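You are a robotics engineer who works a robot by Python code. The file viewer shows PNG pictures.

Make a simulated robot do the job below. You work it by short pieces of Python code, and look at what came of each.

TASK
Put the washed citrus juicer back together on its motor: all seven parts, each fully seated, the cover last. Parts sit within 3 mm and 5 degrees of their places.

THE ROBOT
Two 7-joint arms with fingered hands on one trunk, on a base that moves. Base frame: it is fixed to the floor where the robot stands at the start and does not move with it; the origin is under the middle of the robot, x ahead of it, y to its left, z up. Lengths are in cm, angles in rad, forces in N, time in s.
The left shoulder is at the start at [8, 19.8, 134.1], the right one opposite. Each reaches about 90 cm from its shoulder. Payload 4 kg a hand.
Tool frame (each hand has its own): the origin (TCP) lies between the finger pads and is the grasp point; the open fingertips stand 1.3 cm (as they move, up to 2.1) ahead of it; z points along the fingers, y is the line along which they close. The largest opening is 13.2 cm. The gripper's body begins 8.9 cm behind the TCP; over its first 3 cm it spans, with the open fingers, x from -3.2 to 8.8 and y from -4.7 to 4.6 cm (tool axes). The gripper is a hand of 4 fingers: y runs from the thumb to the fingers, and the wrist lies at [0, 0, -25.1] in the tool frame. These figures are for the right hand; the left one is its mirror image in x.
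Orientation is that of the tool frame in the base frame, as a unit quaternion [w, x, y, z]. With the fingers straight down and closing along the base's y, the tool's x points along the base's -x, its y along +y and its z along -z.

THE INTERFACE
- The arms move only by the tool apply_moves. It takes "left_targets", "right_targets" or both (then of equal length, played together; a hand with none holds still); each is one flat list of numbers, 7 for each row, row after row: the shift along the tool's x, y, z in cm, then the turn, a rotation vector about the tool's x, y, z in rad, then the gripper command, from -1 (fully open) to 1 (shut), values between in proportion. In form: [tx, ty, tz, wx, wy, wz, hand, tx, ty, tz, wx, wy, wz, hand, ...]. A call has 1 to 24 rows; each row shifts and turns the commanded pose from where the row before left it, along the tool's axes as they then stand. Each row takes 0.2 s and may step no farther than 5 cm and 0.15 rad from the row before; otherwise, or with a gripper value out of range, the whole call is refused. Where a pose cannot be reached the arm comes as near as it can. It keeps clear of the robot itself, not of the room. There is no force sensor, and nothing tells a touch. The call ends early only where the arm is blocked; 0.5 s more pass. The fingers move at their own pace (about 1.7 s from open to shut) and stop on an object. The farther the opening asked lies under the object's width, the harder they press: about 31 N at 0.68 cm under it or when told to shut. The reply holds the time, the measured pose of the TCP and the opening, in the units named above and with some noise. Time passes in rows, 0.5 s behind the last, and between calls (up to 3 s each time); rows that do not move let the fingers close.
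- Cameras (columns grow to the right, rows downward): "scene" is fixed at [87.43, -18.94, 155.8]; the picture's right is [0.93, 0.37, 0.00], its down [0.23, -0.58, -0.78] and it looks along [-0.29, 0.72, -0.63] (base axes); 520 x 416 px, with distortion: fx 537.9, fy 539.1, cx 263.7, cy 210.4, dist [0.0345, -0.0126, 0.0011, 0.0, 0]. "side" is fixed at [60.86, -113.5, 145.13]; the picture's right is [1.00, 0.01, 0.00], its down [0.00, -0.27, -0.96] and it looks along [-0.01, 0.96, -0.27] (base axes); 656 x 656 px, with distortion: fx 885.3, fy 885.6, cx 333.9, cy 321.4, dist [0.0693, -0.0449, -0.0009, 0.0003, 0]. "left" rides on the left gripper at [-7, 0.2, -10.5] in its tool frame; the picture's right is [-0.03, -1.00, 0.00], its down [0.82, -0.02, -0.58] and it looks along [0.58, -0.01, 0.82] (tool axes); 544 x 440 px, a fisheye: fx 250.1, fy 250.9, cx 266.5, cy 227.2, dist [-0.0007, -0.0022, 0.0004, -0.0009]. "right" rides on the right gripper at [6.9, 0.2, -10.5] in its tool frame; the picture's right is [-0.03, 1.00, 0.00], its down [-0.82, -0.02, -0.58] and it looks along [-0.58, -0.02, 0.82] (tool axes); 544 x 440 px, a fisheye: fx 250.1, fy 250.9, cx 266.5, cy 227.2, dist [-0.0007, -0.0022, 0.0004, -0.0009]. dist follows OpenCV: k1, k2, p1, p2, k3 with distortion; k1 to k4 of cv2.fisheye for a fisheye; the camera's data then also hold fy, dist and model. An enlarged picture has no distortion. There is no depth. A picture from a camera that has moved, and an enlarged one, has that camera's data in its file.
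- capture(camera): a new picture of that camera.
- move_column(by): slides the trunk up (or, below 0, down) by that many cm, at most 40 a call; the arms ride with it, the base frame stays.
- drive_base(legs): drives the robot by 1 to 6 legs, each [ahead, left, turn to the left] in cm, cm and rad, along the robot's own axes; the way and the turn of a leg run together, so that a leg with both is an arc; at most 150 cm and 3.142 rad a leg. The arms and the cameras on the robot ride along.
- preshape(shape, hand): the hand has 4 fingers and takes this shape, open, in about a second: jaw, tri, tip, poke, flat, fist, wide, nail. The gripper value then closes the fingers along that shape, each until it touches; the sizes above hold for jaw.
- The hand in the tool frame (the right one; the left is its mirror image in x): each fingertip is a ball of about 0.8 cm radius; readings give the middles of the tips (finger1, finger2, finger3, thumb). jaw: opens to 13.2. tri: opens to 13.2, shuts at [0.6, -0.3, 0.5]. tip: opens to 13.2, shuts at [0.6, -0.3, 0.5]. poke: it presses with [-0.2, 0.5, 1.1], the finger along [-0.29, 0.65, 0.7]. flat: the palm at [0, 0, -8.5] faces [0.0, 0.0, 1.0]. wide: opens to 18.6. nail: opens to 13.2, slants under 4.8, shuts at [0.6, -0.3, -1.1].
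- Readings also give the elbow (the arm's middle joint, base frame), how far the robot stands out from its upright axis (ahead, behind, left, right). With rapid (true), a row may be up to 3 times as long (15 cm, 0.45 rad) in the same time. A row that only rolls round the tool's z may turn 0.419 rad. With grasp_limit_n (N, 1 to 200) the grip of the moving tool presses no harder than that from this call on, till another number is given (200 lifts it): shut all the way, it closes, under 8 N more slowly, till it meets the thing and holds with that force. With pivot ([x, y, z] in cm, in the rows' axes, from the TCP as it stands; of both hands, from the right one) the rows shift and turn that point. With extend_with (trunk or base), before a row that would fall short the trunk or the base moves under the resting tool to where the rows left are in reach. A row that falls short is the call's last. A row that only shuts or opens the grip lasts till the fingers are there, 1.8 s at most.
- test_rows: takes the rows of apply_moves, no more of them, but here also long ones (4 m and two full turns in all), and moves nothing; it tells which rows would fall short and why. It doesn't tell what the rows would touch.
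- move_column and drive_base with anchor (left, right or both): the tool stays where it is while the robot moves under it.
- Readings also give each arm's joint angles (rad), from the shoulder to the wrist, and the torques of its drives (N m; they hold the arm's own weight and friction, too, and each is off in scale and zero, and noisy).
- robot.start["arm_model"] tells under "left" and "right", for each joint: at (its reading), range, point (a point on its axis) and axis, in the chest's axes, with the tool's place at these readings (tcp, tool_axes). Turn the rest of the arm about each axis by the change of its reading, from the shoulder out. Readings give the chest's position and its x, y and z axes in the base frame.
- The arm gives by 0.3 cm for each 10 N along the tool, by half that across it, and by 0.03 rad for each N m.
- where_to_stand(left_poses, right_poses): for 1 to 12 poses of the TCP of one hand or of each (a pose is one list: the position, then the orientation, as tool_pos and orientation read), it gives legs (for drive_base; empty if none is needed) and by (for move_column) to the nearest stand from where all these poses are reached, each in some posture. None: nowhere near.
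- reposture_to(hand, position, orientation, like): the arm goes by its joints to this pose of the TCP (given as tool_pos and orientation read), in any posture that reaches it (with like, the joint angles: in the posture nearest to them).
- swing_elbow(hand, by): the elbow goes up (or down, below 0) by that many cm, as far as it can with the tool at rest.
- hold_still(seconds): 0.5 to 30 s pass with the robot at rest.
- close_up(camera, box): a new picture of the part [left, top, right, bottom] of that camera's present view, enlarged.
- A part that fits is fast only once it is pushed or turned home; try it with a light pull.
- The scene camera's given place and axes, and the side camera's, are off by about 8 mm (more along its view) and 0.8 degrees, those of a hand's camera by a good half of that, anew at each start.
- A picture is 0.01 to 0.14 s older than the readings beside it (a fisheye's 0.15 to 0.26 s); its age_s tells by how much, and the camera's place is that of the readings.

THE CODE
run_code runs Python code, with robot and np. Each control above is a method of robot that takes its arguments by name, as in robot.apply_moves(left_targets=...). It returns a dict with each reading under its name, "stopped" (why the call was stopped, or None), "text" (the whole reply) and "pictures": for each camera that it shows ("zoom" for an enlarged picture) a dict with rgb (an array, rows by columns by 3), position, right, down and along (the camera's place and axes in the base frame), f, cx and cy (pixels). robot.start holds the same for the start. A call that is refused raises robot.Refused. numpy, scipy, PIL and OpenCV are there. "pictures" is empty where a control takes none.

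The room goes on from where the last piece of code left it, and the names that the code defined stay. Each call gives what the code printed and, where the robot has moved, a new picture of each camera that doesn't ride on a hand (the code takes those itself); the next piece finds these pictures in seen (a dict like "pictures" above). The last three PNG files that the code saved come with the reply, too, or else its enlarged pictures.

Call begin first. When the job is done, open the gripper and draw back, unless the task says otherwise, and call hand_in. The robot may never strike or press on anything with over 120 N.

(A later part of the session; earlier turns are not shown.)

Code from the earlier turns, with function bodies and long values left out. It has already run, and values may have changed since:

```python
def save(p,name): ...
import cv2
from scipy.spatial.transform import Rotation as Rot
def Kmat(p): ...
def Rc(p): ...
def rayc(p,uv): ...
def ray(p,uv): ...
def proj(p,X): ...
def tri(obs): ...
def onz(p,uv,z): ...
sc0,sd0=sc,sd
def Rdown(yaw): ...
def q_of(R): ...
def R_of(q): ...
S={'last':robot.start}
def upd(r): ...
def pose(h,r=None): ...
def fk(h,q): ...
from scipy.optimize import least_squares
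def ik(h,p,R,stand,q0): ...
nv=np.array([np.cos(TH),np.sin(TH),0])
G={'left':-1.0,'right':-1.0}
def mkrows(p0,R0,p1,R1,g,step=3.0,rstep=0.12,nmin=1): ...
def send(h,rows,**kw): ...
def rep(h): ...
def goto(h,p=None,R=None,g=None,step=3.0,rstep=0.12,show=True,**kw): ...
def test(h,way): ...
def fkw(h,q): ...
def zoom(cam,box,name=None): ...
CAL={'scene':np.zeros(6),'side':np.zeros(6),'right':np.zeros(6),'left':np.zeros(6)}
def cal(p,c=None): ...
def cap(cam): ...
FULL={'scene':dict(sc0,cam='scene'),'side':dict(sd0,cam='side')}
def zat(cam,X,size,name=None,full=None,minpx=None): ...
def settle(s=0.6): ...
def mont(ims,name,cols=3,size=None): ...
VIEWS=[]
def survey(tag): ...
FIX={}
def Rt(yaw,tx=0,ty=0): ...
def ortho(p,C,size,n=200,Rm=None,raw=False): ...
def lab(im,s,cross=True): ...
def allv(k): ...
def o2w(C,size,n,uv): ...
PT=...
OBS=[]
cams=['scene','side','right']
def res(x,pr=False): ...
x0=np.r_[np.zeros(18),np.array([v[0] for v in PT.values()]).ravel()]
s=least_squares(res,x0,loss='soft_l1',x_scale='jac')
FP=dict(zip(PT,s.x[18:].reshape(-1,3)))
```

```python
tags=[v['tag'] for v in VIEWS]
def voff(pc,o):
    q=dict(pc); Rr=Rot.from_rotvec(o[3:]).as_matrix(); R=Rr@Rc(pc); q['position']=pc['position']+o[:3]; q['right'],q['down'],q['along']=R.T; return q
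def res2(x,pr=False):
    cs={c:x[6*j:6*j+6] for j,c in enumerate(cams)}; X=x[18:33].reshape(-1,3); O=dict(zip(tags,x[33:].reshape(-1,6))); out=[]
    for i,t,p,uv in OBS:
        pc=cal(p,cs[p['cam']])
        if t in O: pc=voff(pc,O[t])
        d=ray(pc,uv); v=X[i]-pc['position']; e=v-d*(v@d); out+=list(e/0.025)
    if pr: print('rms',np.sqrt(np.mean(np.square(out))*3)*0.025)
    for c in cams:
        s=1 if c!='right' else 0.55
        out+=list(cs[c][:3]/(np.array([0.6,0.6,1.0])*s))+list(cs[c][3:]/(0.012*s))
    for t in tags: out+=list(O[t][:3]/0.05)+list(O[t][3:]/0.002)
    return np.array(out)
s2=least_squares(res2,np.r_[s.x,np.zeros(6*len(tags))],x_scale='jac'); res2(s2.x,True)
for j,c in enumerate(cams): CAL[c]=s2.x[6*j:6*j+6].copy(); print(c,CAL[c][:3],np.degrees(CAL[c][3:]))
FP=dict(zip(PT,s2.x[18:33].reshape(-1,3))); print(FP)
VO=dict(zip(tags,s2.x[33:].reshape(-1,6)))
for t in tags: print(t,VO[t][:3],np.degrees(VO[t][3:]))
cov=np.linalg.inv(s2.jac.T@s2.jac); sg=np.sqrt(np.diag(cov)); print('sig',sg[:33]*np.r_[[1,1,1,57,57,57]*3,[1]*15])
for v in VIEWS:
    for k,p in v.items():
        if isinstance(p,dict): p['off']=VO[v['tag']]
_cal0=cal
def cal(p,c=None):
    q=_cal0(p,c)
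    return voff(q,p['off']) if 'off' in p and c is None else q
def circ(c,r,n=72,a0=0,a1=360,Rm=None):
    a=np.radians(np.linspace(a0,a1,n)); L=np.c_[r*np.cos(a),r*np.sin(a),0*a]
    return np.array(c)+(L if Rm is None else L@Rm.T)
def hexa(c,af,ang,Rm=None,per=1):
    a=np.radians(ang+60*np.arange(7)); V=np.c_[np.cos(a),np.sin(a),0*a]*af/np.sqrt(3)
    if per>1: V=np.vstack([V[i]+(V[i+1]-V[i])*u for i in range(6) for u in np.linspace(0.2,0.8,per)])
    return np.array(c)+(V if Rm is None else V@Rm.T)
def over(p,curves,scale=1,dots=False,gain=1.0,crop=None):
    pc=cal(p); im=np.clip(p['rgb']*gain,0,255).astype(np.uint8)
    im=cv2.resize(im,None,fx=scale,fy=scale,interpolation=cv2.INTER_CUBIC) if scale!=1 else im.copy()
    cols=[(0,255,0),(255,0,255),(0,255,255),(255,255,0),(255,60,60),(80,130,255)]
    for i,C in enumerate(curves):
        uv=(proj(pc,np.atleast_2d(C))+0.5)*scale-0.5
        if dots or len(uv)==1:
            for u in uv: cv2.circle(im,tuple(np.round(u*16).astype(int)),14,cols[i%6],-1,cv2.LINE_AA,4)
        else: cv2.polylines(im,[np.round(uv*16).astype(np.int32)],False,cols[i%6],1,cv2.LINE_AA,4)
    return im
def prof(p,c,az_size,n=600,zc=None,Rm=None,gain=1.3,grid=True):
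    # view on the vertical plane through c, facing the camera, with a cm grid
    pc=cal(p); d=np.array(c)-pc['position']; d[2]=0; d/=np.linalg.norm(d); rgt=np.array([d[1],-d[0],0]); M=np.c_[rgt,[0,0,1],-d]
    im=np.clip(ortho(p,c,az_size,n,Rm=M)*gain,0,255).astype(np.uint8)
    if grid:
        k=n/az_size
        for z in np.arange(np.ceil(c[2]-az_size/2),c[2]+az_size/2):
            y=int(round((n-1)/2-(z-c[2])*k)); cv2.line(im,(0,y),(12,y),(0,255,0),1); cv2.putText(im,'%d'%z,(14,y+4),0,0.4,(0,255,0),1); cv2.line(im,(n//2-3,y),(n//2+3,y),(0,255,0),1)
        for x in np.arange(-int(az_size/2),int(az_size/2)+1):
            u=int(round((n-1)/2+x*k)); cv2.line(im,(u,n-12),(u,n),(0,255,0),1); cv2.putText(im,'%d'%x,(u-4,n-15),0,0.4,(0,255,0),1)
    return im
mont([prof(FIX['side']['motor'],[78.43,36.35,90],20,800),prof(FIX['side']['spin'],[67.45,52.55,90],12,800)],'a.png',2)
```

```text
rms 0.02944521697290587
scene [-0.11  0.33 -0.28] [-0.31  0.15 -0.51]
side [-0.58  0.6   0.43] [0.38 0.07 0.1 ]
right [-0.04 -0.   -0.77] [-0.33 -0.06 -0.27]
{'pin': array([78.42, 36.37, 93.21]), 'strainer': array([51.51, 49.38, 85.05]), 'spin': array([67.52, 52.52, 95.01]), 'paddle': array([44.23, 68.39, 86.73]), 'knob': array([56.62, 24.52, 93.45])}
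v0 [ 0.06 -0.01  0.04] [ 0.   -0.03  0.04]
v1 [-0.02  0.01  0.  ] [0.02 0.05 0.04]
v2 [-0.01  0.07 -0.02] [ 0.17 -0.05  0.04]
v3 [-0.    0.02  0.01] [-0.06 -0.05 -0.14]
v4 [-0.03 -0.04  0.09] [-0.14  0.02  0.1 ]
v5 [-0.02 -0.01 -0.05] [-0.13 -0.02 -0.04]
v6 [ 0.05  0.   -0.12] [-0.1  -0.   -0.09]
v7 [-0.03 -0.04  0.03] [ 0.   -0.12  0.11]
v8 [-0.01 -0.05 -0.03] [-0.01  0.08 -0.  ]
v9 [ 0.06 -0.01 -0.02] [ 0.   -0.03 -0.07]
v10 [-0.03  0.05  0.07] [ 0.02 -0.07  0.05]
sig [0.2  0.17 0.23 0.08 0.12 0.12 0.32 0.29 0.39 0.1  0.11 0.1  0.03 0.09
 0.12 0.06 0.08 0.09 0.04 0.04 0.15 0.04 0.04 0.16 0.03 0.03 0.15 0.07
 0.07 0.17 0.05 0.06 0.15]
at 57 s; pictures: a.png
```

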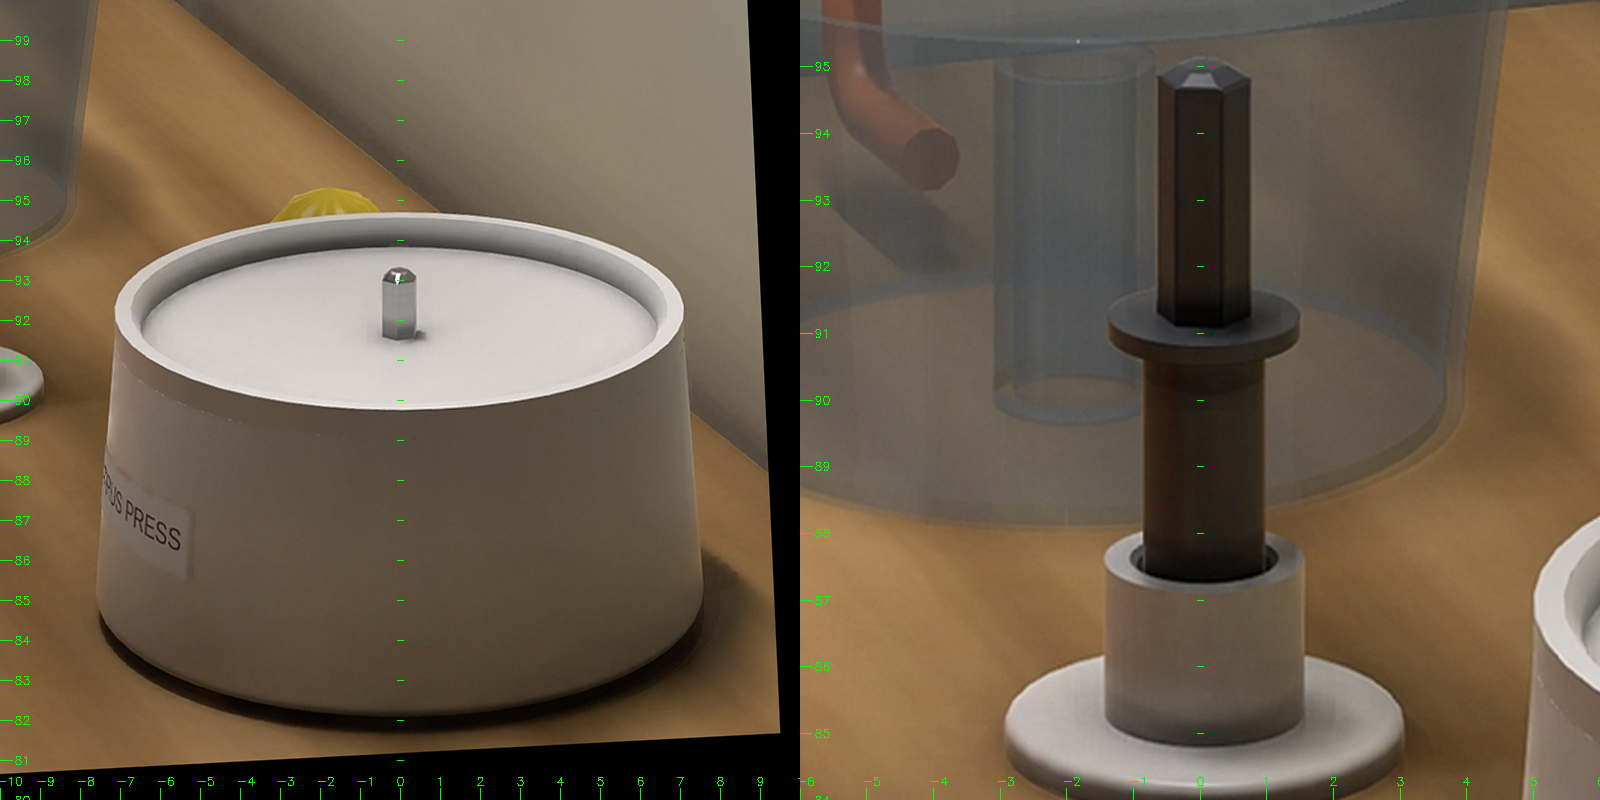

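```python
from scipy.ndimage import map_coordinates, gaussian_filter, gaussian_filter1d
def prep(p):
    if '_f' not in p: p['_f']=gaussian_filter(np.sqrt(p['rgb'].astype(float)/255)*255,(0.8,0.8,0))
    return p['_f']
def edges(p,pc,P,Pt,win,thr=0.6,pol=0):
    uv=proj(pc,P); t=proj(pc,Pt)-uv; t/=np.linalg.norm(t,axis=1)[:,None]+1e-12; nrm=np.c_[t[:,1],-t[:,0]]
    H,W=p['rgb'].shape[:2]; F=prep(p)
    pxcm=pc['f']/np.mean((P-pc['position'])@Rc(pc)[:,2]); w=max(2.5,win*pxcm)
    s=np.arange(-w-1,w+1.01,0.5); tt=np.array([-2,-1,0,1,2.])
    Q=uv[:,None,None,:]+s[None,:,None,None]*nrm[:,None,None,:]+tt[None,None,:,None]*t[:,None,None,:]
    I=np.stack([map_coordinates(F[...,c],[Q[...,1],Q[...,0]],order=1,mode='nearest').mean(2) for c in range(3)],-1)
    g=np.gradient(I,0.5,axis=1); m=np.linalg.norm(g,axis=2)/np.sqrt(3)
    if pol: m=m*(np.sign(g.sum(2))==pol)
    ispk=np.zeros_like(m,bool); ispk[:,1:-1]=(m[:,1:-1]>=m[:,:-2])&(m[:,1:-1]>=m[:,2:])
    sc_=np.sqrt(m)*ispk*np.exp(-0.5*(s/(0.7*w))**2); k=np.clip(sc_.argmax(1),1,len(s)-2); i=np.arange(len(P))
    a,b,c=m[i,k-1],m[i,k],m[i,k+1]; off=s[k]+0.5*np.clip(0.5*(a-c)/np.minimum(a-2*b+c,-1e-9),-1,1)
    ok=(b>thr)&(sc_.max(1)>0)&(uv[:,0]>w+3)&(uv[:,0]<W-w-3)&(uv[:,1]>w+3)&(uv[:,1]<H-w-3)
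    return uv+off[:,None]*nrm,nrm,ok,pxcm
def fit(model,x0,pics,wins=(0.25,0.15,0.08,0.06),prior=None,thr=0.6,verbose=True):
    # model(x,pc,p)-> list of (P, Ptangent[,pol])
    x=np.array(x0,float); pcs=[cal(p) for p in pics]
    for win in wins:
        M=[]
        for p,pc in zip(pics,pcs):
            M.append([edges(p,pc,c[0],c[1],win,thr,c[2] if len(c)>2 else 0) for c in model(x,pc,p)])
        def f(y):
            out=[]
            for p,pc,m in zip(pics,pcs,M):
                cs=model(y,pc,p)
                if not cs: continue
                U=proj(pc,np.vstack([c[0] for c in cs])); k=0
                for c,(e,nr,ok,pxcm) in zip(cs,m):
                    u=U[k:k+len(e)]; k+=len(e); out.append((((u-e)*nr).sum(1)/pxcm)[ok])
            if prior is not None: out.append((y-np.array(x0))/np.array(prior)*0.02)
            return np.concatenate(out)
        s=least_squares(f,x,loss='cauchy',f_scale=max(0.012,win/5),diff_step=None,x_scale='jac'); x=s.x
    if verbose: print('fit',np.round(x,3).tolist(),'n',len(s.fun),'med|r| %.3f'%np.median(np.abs(s.fun)),'inl %.2f'%np.mean(np.abs(s.fun)<0.03))
    return x
def az(pc,c): d=pc['position']-np.array(c); return np.degrees(np.arctan2(d[1],d[0]))
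def C(c,r,pc=None,part='all',n=48,Rm=None,pol=0):
    a0,a1={'all':(0,360-360/n),'near':(-80,80),'far':(100,260)}[part] if isinstance(part,str) else part
    if part!='all': b=az(pc,c); b=round(b/5)*5; a0+=b; a1+=b
    return circ(c,r,n,a0,a1,Rm),circ(c,r,n,a0+0.5,a1+0.5,Rm),pol
def show(model,x,pics,name,cols=2,scale=1,gain=1.2,size=None):
    mont([over(p,[c[0] for c in model(x,cal(p),p)],scale,True,gain) for p in pics],name,cols,size)
def V(k,*ts): d=dict(allv(k)); return [d[t] for t in ts if t in d]
def m_motor(x,pc,p):
    c=x[:3]; return [C(c,x[3],pc),C(c,x[4],pc),C([x[0],x[1],x[5]],x[6],pc,'far')]
pics=V('motor','scene','side','v0','v2','v8','v9')
xm=fit(m_motor,[78.42,36.37,92.35,7.1,6.7,91.65,6.45],pics,wins=(0.15,0.1,0.06)); show(m_motor,xm,pics,'a.png',3)
mont([prof(FIX['side']['jug'],[65.3,70,89],20,800),prof(FIX['side']['strainer'],[51.5,49.4,86],20,800)],'b.png',2)
mont([lab(ortho(p,[65.3,70,92],20,400),t) for t,p in allv('jug') if t in('scene','v0','v4','v5','v1','v6')],'c.png',3)
```

```text
fit [78.427, 36.341, 92.349, 7.114, 6.691, 91.643, 6.493] n 853 med|r| 0.015 inl 0.73
at 57 s; pictures: a.png, b.png, c.png
```

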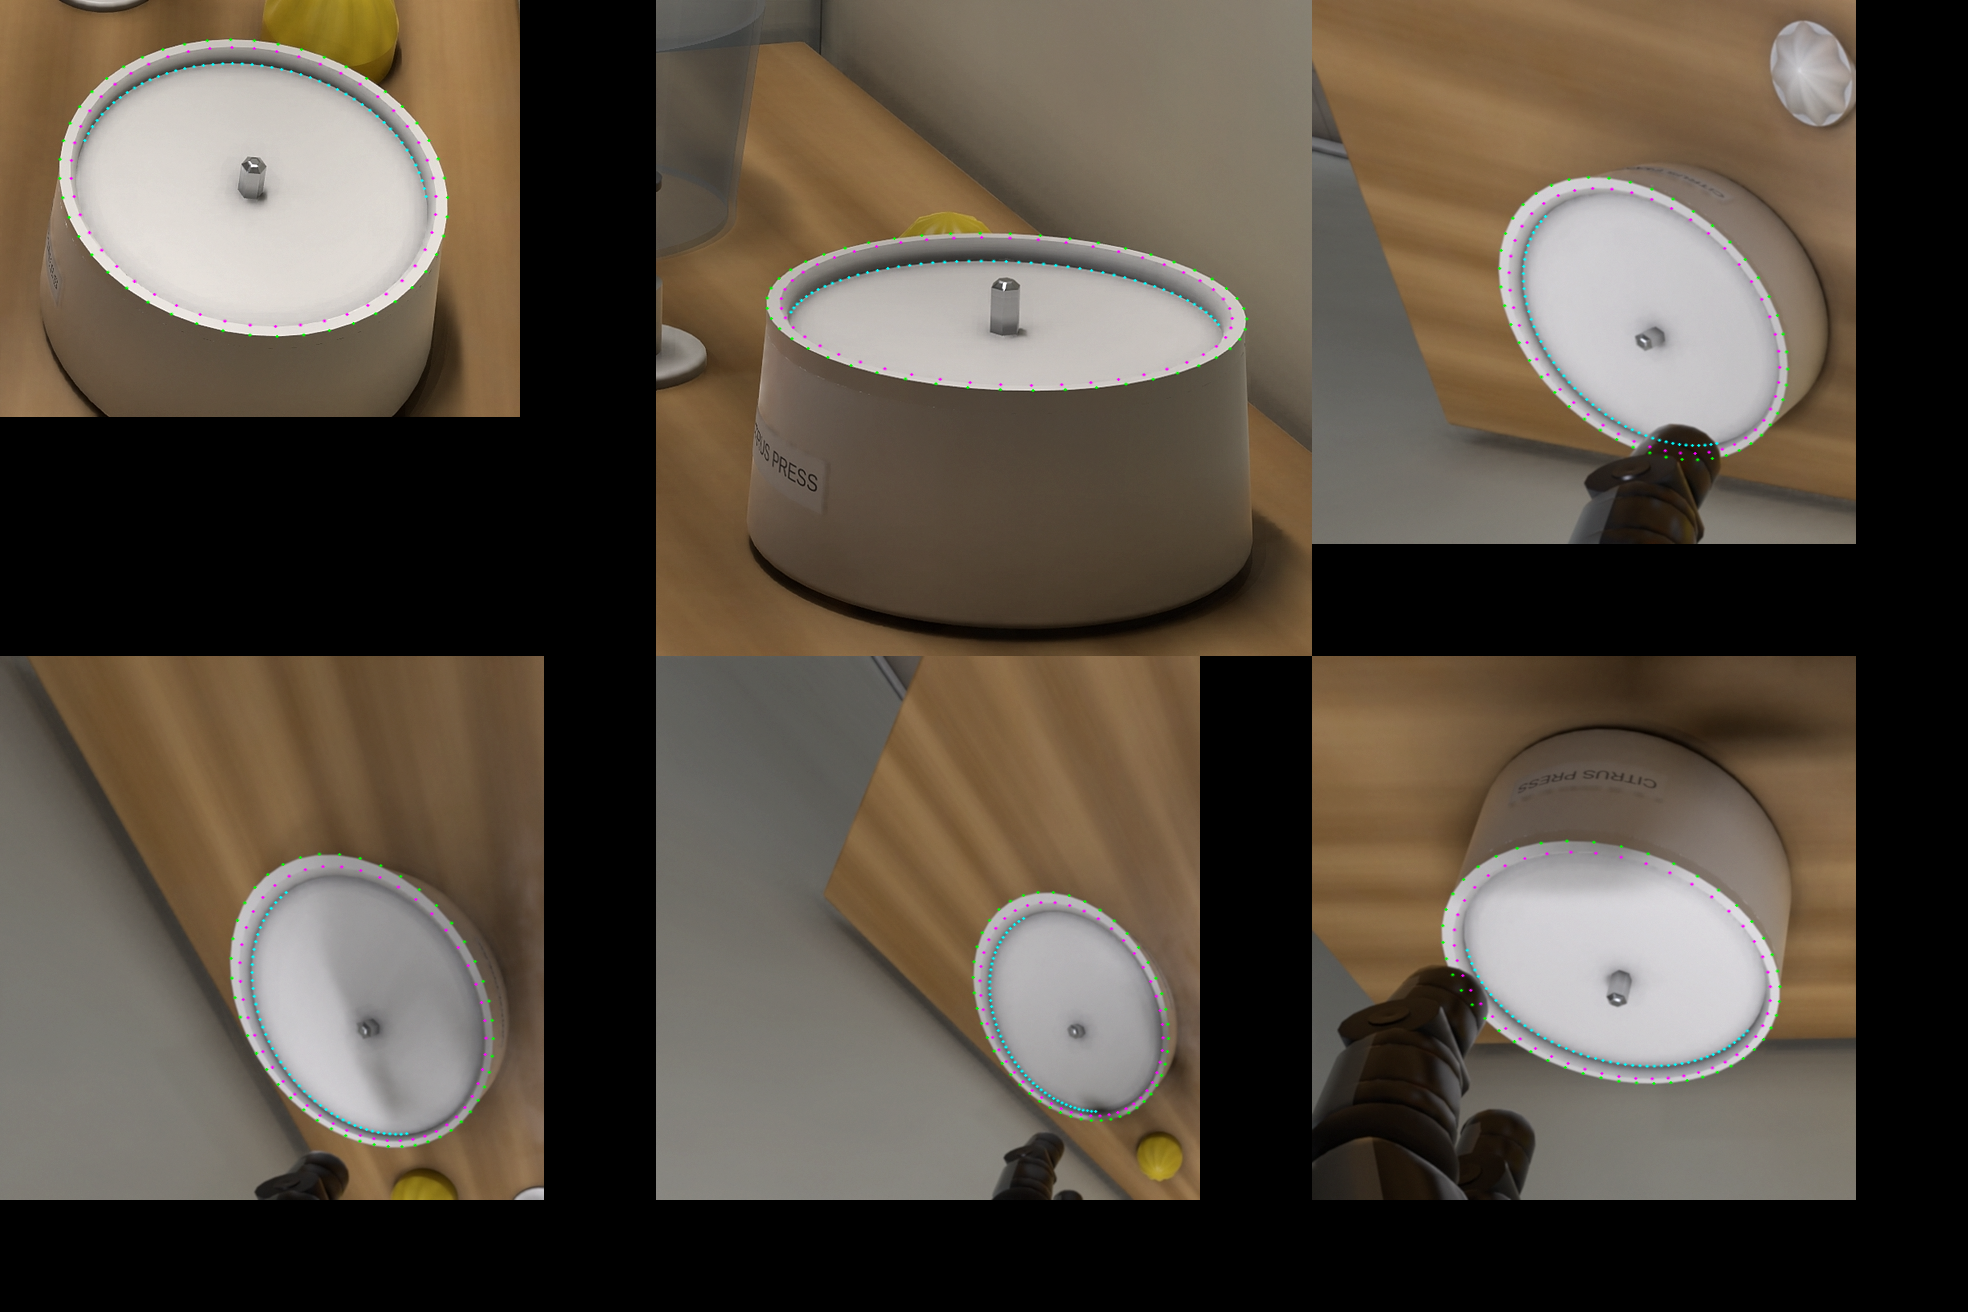

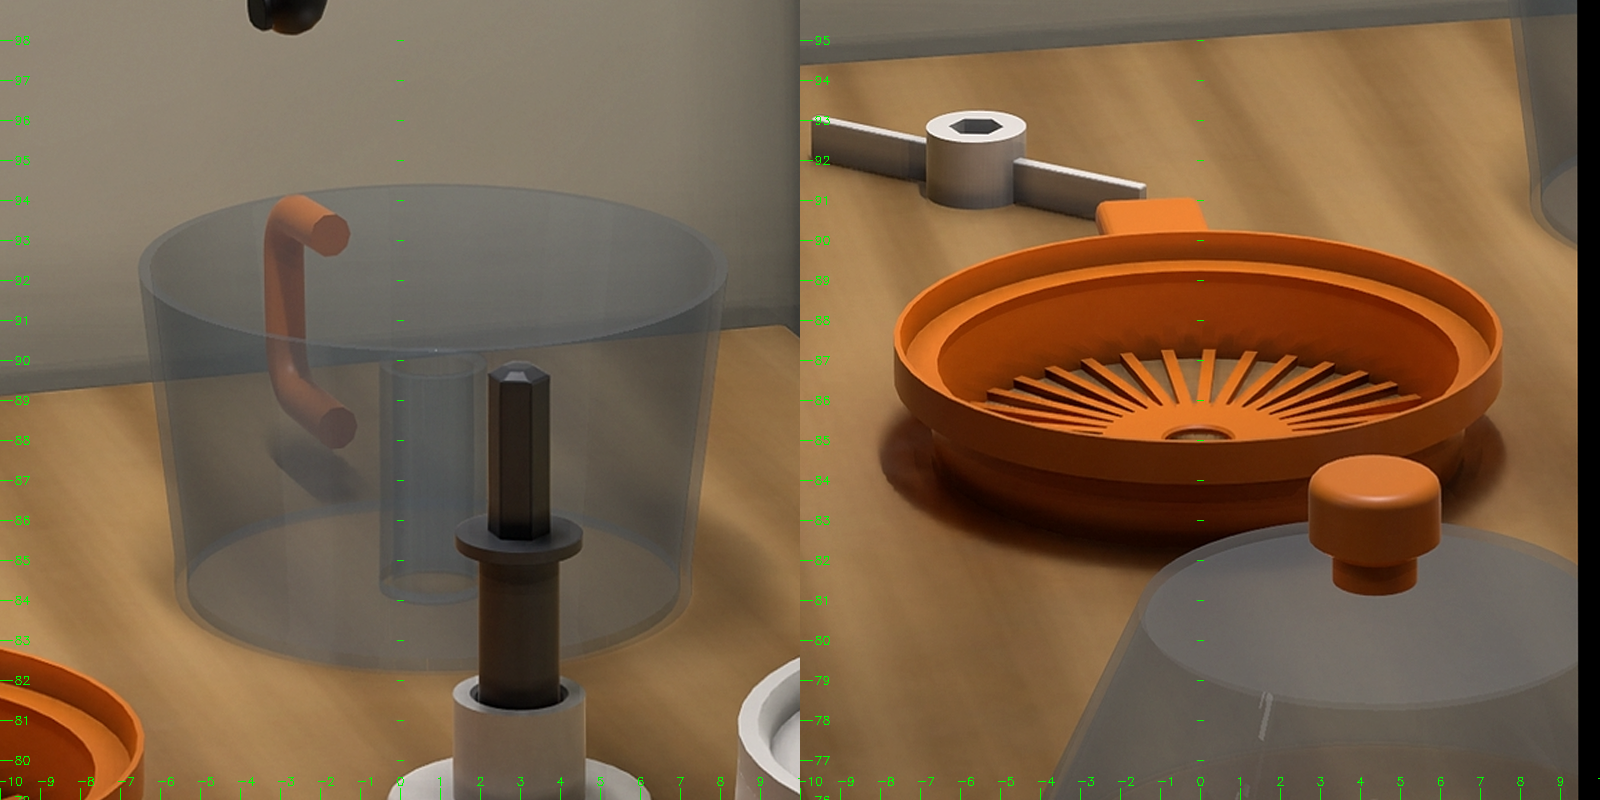

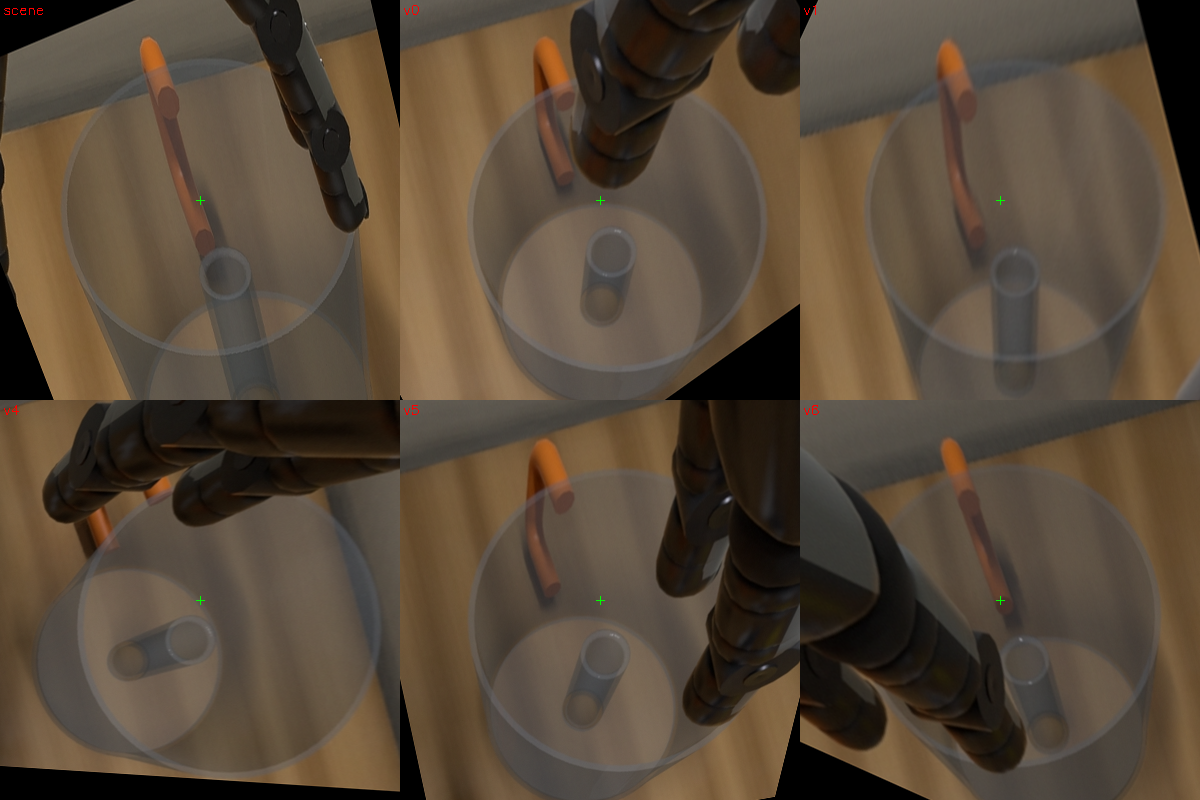

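```python
def m_jug(x,pc,p):
    cx,cy,zt,ro,ri,zb,rb,ztu,rto,rti=x
    return [C([cx,cy,zt],ro,pc),C([cx,cy,zt],ri,pc),C([cx,cy,zb],rb,pc,'near',30),C([cx,cy,ztu],rto,pc,n=24),C([cx,cy,ztu],rti,pc,n=24)]
pics=V('jug','scene','side','v0','v4','v5','v1')
xj=fit(m_jug,[66.1,68.7,92.7,7.3,7.05,84.75,6.4,90.2,1.3,1.05],pics,wins=(0.15,0.12,0.1,0.06),thr=0.3); show(m_jug,xj,pics[:2]+pics[4:5],'a.png',3)
def m_str(x,pc,p):
    cx,cy,zt,ro,ri,zl,rl,zh,rh,zs,rb,zb=x
    out=[C([cx,cy,zt],ro,pc),C([cx,cy,zt],ri,pc),C([cx,cy,zl],rl,pc,'far',30)]
    if p['cam']!='side': out+=[C([cx,cy,zh],rh,pc,n=24)]
    if p['cam']!='right': out+=[C([cx,cy,zs],ro,pc,'near',30)]
    if p['cam']=='side': out+=[C([cx,cy,zb],rb,pc,(-70,0),20)]
    return out
pics=V('strainer','scene','side','v3','v5','v6','v4')
xs=fit(m_str,[51.5,49.4,87.6,7.6,7.42,86.9,6.5,85.05,0.87,86.5,6.4,84.75],pics,wins=(0.15,0.12,0.1,0.06),prior=[1]*10+[0.3,0.1]); show(m_str,xs,pics[:3],'b.png',3)
```

```text
fit [66.102, 68.646, 92.733, 7.224, 7.144, 84.717, 6.37, 90.219, 1.248, 1.129] n 978 med|r| 0.047 inl 0.37
fit [51.528, 49.406, 87.673, 7.511, 7.511, 87.012, 6.552, 85.175, 0.898, 86.505, 6.661, 84.818] n 959 med|r| 0.024 inl 0.57
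at 57 s; pictures: a.png, b.png
```

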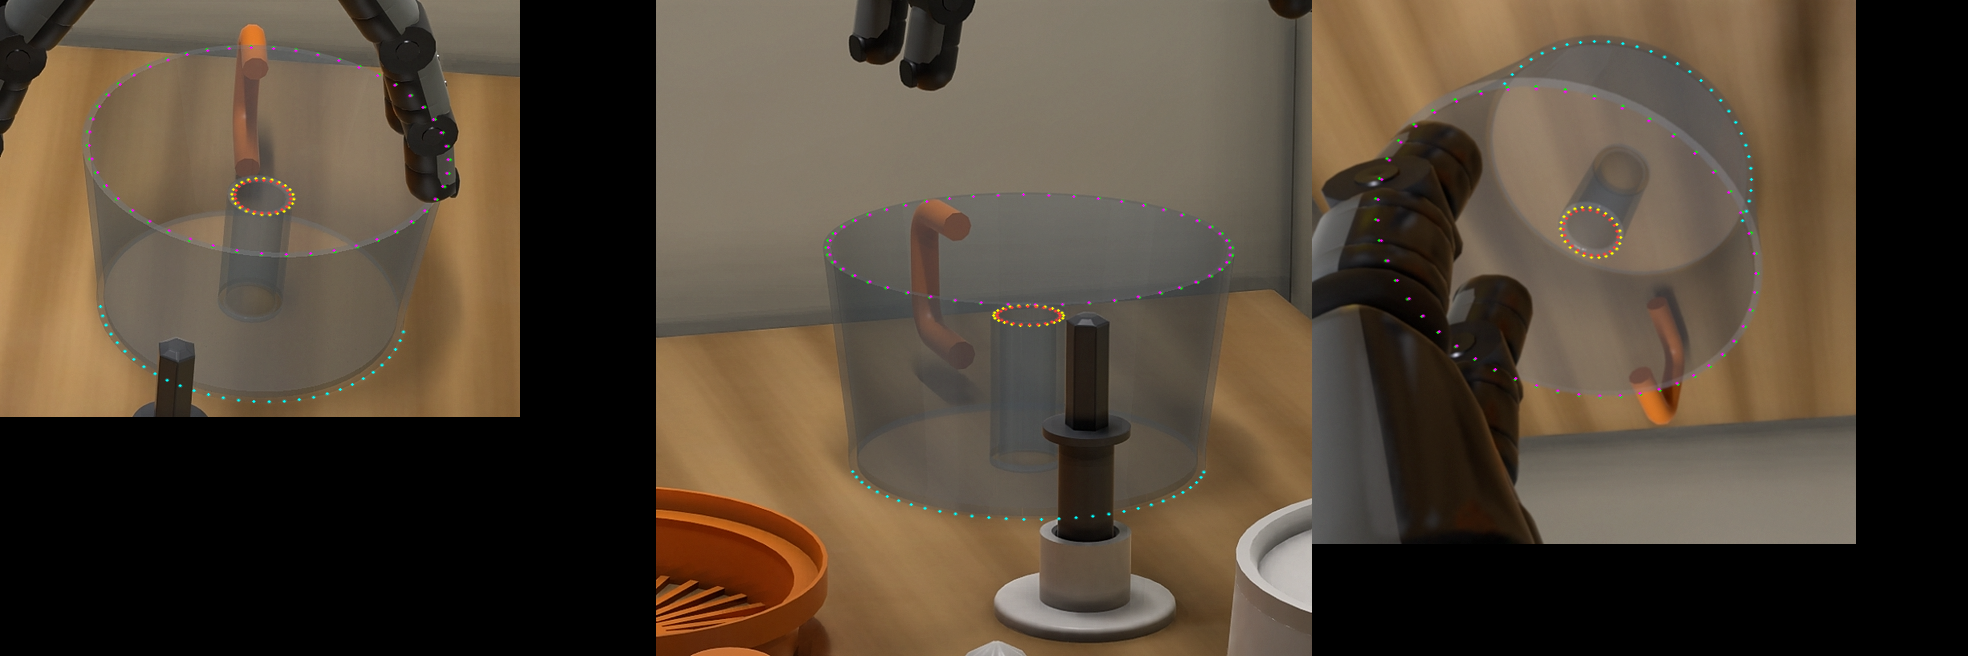

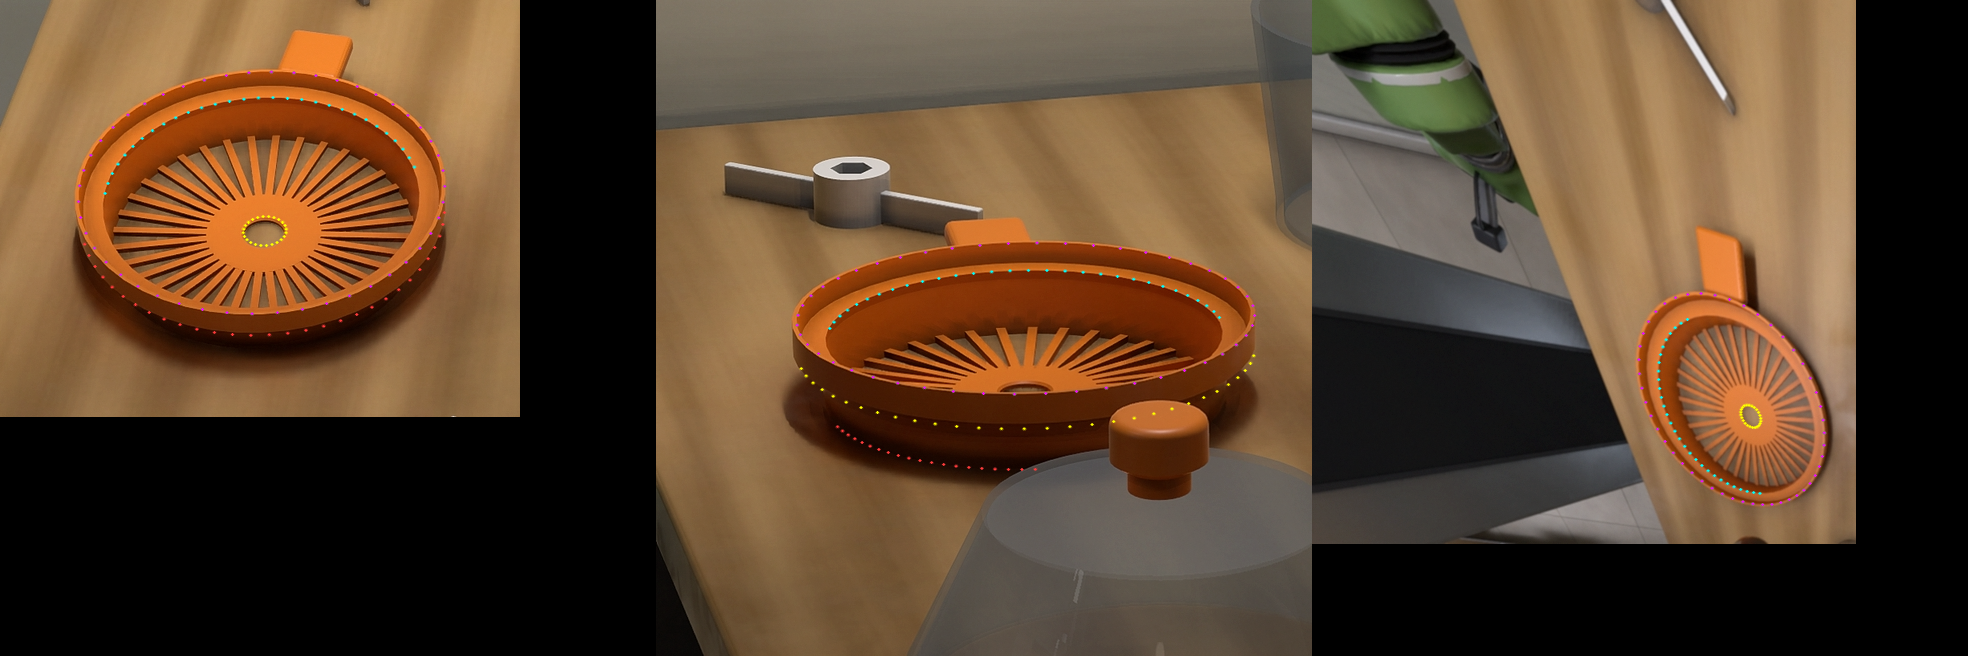

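```python
YJ=np.radians(-45)
test('right',[([66.1,68.65,102],Rdown(YJ)),([66.1,68.65,90],Rdown(YJ))])
goto('right',[66,58,104],Rdown(-0.3))
r=upd(robot.preshape(shape='wide',hand='right')); G['right']=-1
goto('right',[66.1,68.65,100],Rdown(YJ)); settle(); rep('right'); print(S['last']['right_fingertips'])
def tips(h='right'):
    p,R=pose(h); return p+np.array(S['last'][h+'_fingertips'])@R.T
p,R=pose('right')
a=zat('side',p+[0,0,0],30); b=zat('scene',p+[0,0,-2],34)
mont([over(q,[circ(t,0.8,Rm=Rc(q)) for t in tips()],gain=1.4) for q in (a,b)],'a.png',2)
```

```text
every row is in reach
right fingertips at the last pose, as now bent (base frame): [[69.9, 75.2, 89.5], [72.4, 72.6, 89.5], [62.0, 62.1, 89.5], [59.5, 64.7, 89.5]]
right pos [ 65.87  58.1  103.98] yaw/tilts deg [-17.02  -0.02   0.11] w 13.2 q [-0.333, -0.08, 1.257, 0.81, 2.058, 2.625, 1.63] tau [-2.7, 8.13, 12.6, 6.08, 0.25, -0.18, 0.38]
right pos [ 65.79  68.62 100.  ] yaw/tilts deg [-45.18   0.15  -0.06] w 18.59 q [-0.463, 0.412, 0.634, 0.834, 2.234, 2.4, 2.428] tau [-0.9, 11.8, 12.65, 7.12, 0.5, -0.46, 0.24]
right pos [65.82 68.64 99.97] yaw/tilts deg [-45.13   0.21   0.09] w 18.59 q [-0.463, 0.41, 0.634, 0.836, 2.236, 2.398, 2.426] tau [-1.05, 12.05, 12.43, 6.61, 0.47, -0.18, 0.35]
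[[1.8, 10.34, -1.29], [-1.81, 10.31, -1.3], [-1.82, -10.26, -1.25], [1.87, -9.98, -1.38]]
at 62 s; pictures: scene, side, a.png
```

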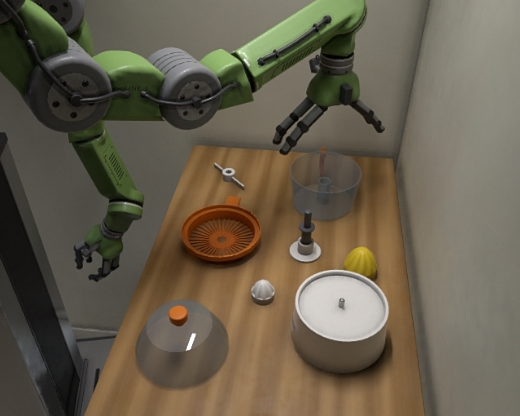

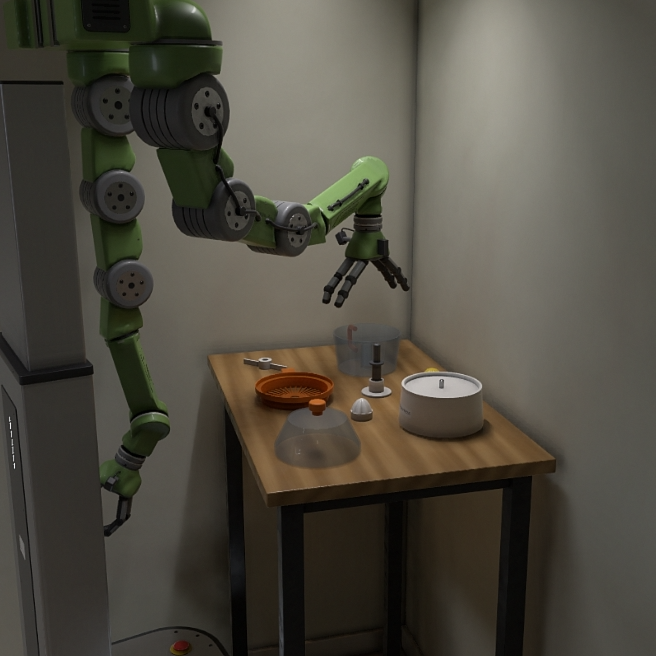

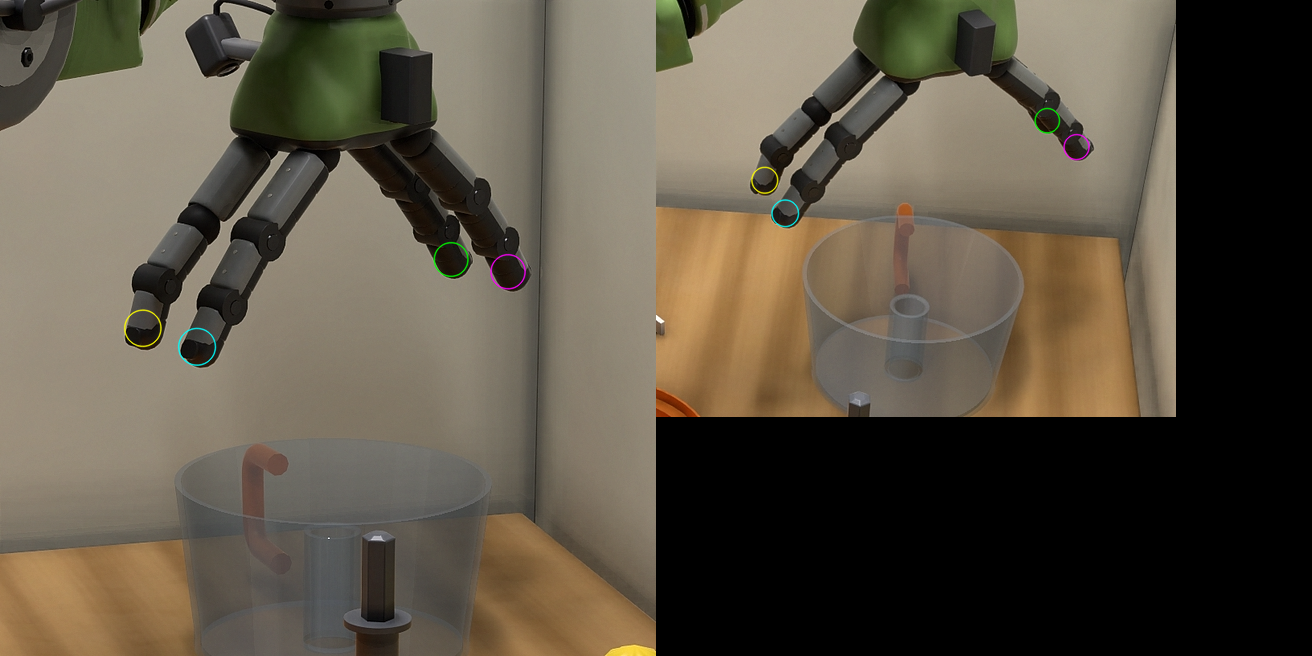

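```python
def grip(g,h='right',n=1,**kw):
    G[h]=g; r=send(h,[[0,0,0,0,0,0,g]]*n,**kw); print('w',r[h+'_gripper_width'],'tips',r[h+'_fingertips']); return r
def gop(p,R,h='right',step=2.0,**kw):
    r=goto(h,p,R,step=step,show=False,**kw)
    if r['stopped']: rep(h); return r
    settle(0.5); p0,R0=pose(h)
    if np.linalg.norm(p0-p)>0.08 or Rot.from_matrix(R0.T@R).magnitude()>0.005:
        r=goto(h,p,R,show=False); settle(0.5)
    rep(h); return r
def look(X,size,name='a.png',curves=(),hand=True,tipc=True,gain=1.3,hs=None):
    ps=[zat('side',X,size),zat('scene',X,size*1.2)]+([zat('right',X,hs or size)] if hand else [])
    mont([over(q,list(curves)+([circ(t,0.8,Rm=Rc(q)) for t in tips()] if tipc else []),gain=gain) for q in ps if q is not None],name,3,520); return ps
grip(-0.75)
gop(np.array([66.1,68.65,95]),Rdown(YJ))
gop(np.array([66.1,68.65,91.5]),Rdown(YJ),step=1.0)
ps=look([66.1,68.65,92],22)
```

```text
w 15.84 tips [[1.88, 8.13, -0.03], [-1.85, 8.19, 0.06], [-1.83, -8.21, 0.05], [1.76, -8.65, -0.3]]
right pos [66.03 68.45 94.86] yaw/tilts deg [-44.56  -0.36  -0.02] w 16.23 q [-0.461, 0.428, 0.487, 0.862, 2.353, 2.213, 2.538] tau [-2.12, 11.95, 11.91, 7.94, 0.47, -0.27, 0.41]
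right pos [66.14 68.77 91.6 ] yaw/tilts deg [-45.18   0.02   0.26] w 16.23 q [-0.461, 0.469, 0.38, 0.84, 2.443, 2.073, 2.63] tau [-1.07, 11.57, 11.51, 6.8, 0.48, -0.28, 0.39]
at 69 s; pictures: scene, side, a.png
```

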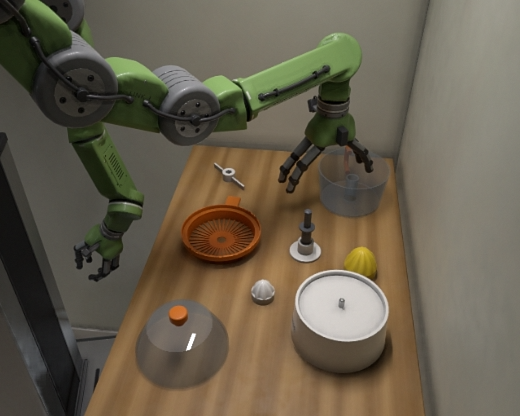

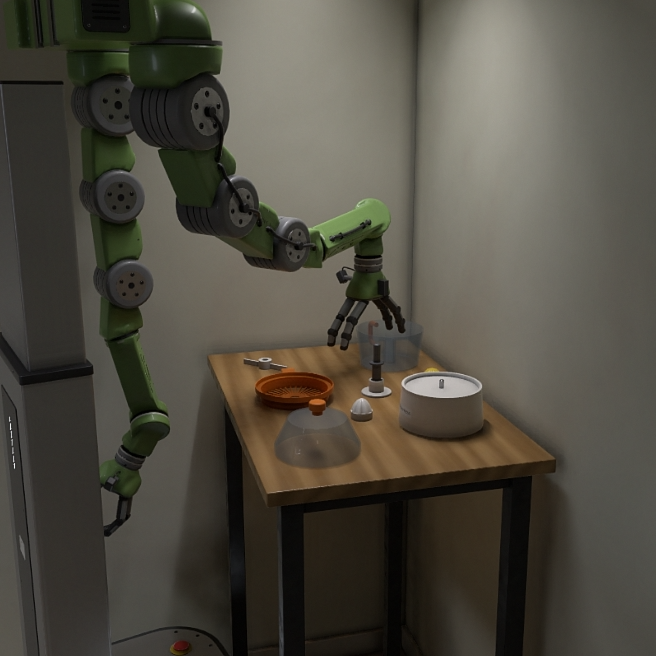

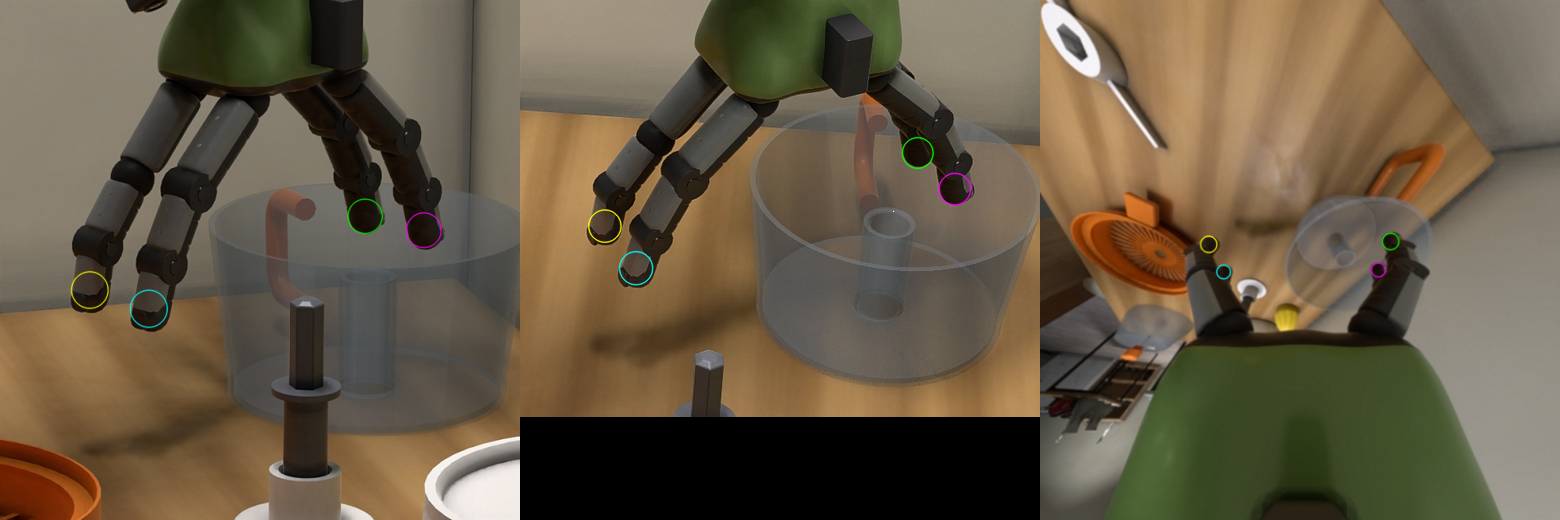

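```python
p,R=pose('right')
goto('right',p+[0,0,9],R,step=1.5); settle()
a=zat('side',[71.5,71,89],20); b=zat('scene',[71.5,71,89],24); c=zat('right',[71.5,71,89],22)
mont([lab(ortho(q,[71.5,71,92.73],20,400),'') for q in (b,c)]+[lab(ortho(b,[71.5,71,90.22],20,400),'')],'a.png',3)
```

```text
right pos [ 65.97  68.72 100.55] yaw/tilts deg [-45.18  -0.07   0.47] w 16.23 q [-0.463, 0.421, 0.621, 0.857, 2.217, 2.426, 2.407] tau [-1.89, 11.63, 11.95, 6.86, 0.36, -0.17, 0.49]
at 71 s; pictures: scene, side, a.png
```

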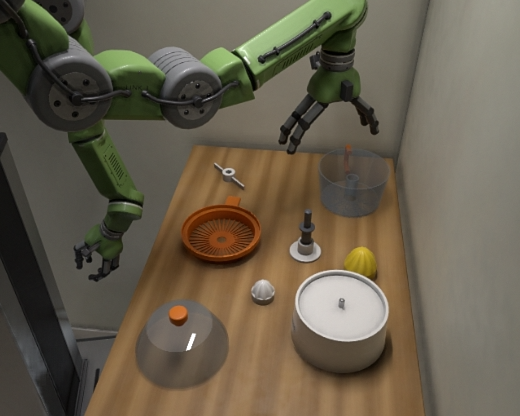

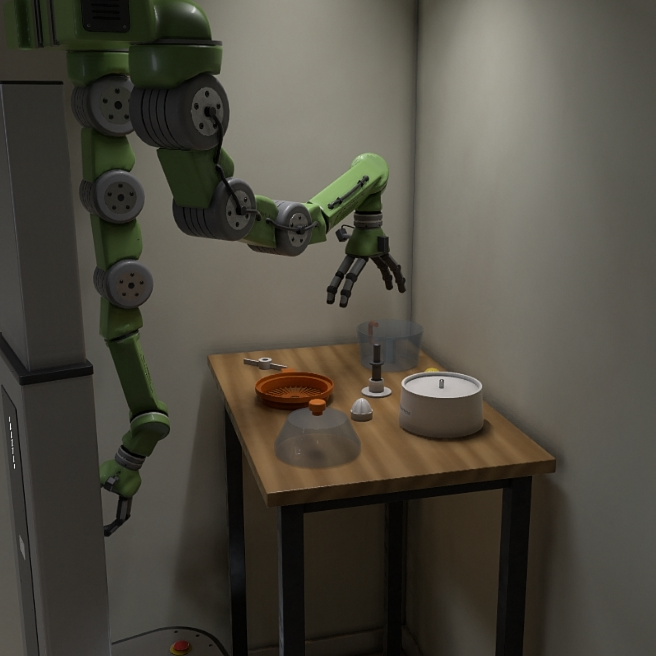

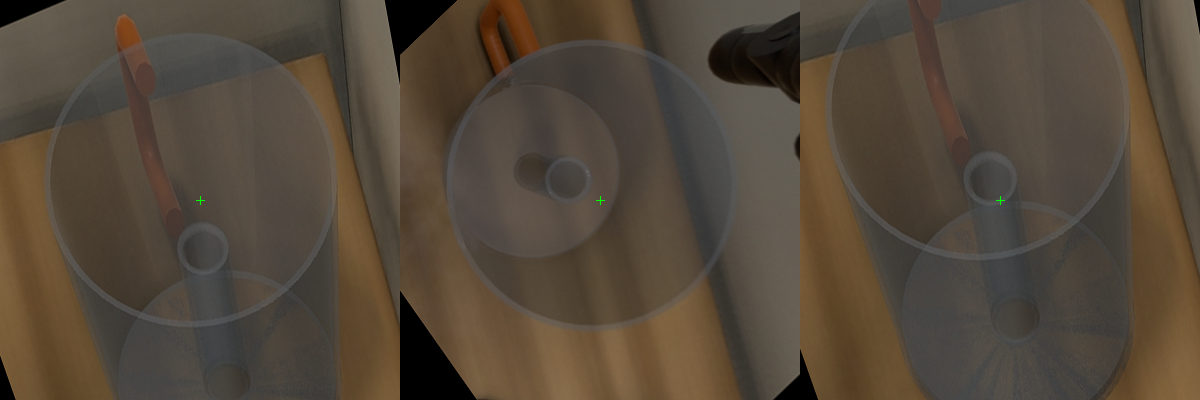

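```python
CH=[None]
def edges(p,pc,P,Pt,win,thr=0.6,pol=0):
    uv=proj(pc,P); t=proj(pc,Pt)-uv; t/=np.linalg.norm(t,axis=1)[:,None]+1e-12; nrm=np.c_[t[:,1],-t[:,0]]
    H,W=p['rgb'].shape[:2]; F=prep(p)
    pxcm=pc['f']/np.mean((P-pc['position'])@Rc(pc)[:,2]); w=max(2.5,win*pxcm)
    s=np.arange(-w-1,w+1.01,0.5); tt=np.array([-2,-1,0,1,2.])
    Q=uv[:,None,None,:]+s[None,:,None,None]*nrm[:,None,None,:]+tt[None,None,:,None]*t[:,None,None,:]
    I=np.stack([map_coordinates(F[...,c],[Q[...,1],Q[...,0]],order=1,mode='nearest').mean(2) for c in range(3)],-1)
    g=np.gradient(I,0.5,axis=1); m=np.linalg.norm(g,axis=2)/np.sqrt(3)
    if np.ndim(pol): m=np.maximum(g@np.array(pol,float),0)
    elif pol: m=m*(np.sign(g.sum(2))==pol)
    ispk=np.zeros_like(m,bool); ispk[:,1:-1]=(m[:,1:-1]>=m[:,:-2])&(m[:,1:-1]>=m[:,2:])
    sc_=np.sqrt(m)*ispk*np.exp(-0.5*(s/(0.7*w))**2); k=np.clip(sc_.argmax(1),1,len(s)-2); i=np.arange(len(P))
    a,b,c=m[i,k-1],m[i,k],m[i,k+1]; off=s[k]+0.5*np.clip(0.5*(a-c)/np.minimum(a-2*b+c,-1e-9),-1,1)
    ok=(b>thr)&(sc_.max(1)>0)&(uv[:,0]>w+3)&(uv[:,0]<W-w-3)&(uv[:,1]>w+3)&(uv[:,1]<H-w-3)
    return uv+off[:,None]*nrm,nrm,ok,pxcm
BL=np.array([0,0,1.])
def m_jug(x,pc,p):
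    cx,cy,zt,ro,ri,zb,rb,ztu,rto,rti=x
    return [C([cx,cy,zt],ro,pc,pol=BL),C([cx,cy,zt],ri,pc,pol=-BL),C([cx,cy,zb],rb,pc,'near',30,pol=BL),C([cx,cy,ztu],rto,pc,n=24,pol=BL),C([cx,cy,ztu],rti,pc,n=24,pol=-BL)]
xj0=fit(m_jug,[66.1,68.7,92.7,7.3,7.05,84.75,6.4,90.2,1.3,1.05],V('jug','scene','side','v0','v4','v5','v1'),wins=(0.15,0.1,0.06),thr=0.5)
xj=fit(m_jug,[71.05,72.05,92.7,7.3,7.05,84.75,6.4,90.2,1.3,1.05],[a,b],wins=(0.2,0.1,0.06),thr=0.5)
def diffcheck(name='b.png'):
    n=cap('scene'); d=np.abs(n['rgb'].astype(float)-sc0['rgb']).mean(2); mont([np.clip(np.dstack([d*4]*3),0,255).astype(np.uint8)],name)
diffcheck()
test('right',[([71.05,72.05,100],Rdown(YJ)),([71.05,72.05,91.4],Rdown(YJ))])
print('wall', onz(cal(b),(0,0),84.73)@nv, onz(cal(FULL['scene']),(398,158),84.73)@nv, onz(cal(FULL['scene']),(419,360),84.73)@nv)
```

```text
fit [66.043, 68.364, 92.841, 7.304, 6.981, 84.848, 6.266, 90.366, 1.309, 1.03] n 942 med|r| 0.025 inl 0.56
fit [71.063, 71.864, 92.817, 7.324, 7.016, 84.904, 6.381, 90.347, 1.332, 0.997] n 322 med|r| 0.016 inl 0.65
every row is in reach
right fingertips at the last pose, as now bent (base frame): [[76.1, 79.6, 91.9], [78.7, 77.1, 91.9], [66.1, 64.5, 91.9], [63.5, 67.0, 92.0]]
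wall 74.47703201762715 99.0349860213307 97.96186249646293
at 71 s; pictures: scene, side, b.png
```

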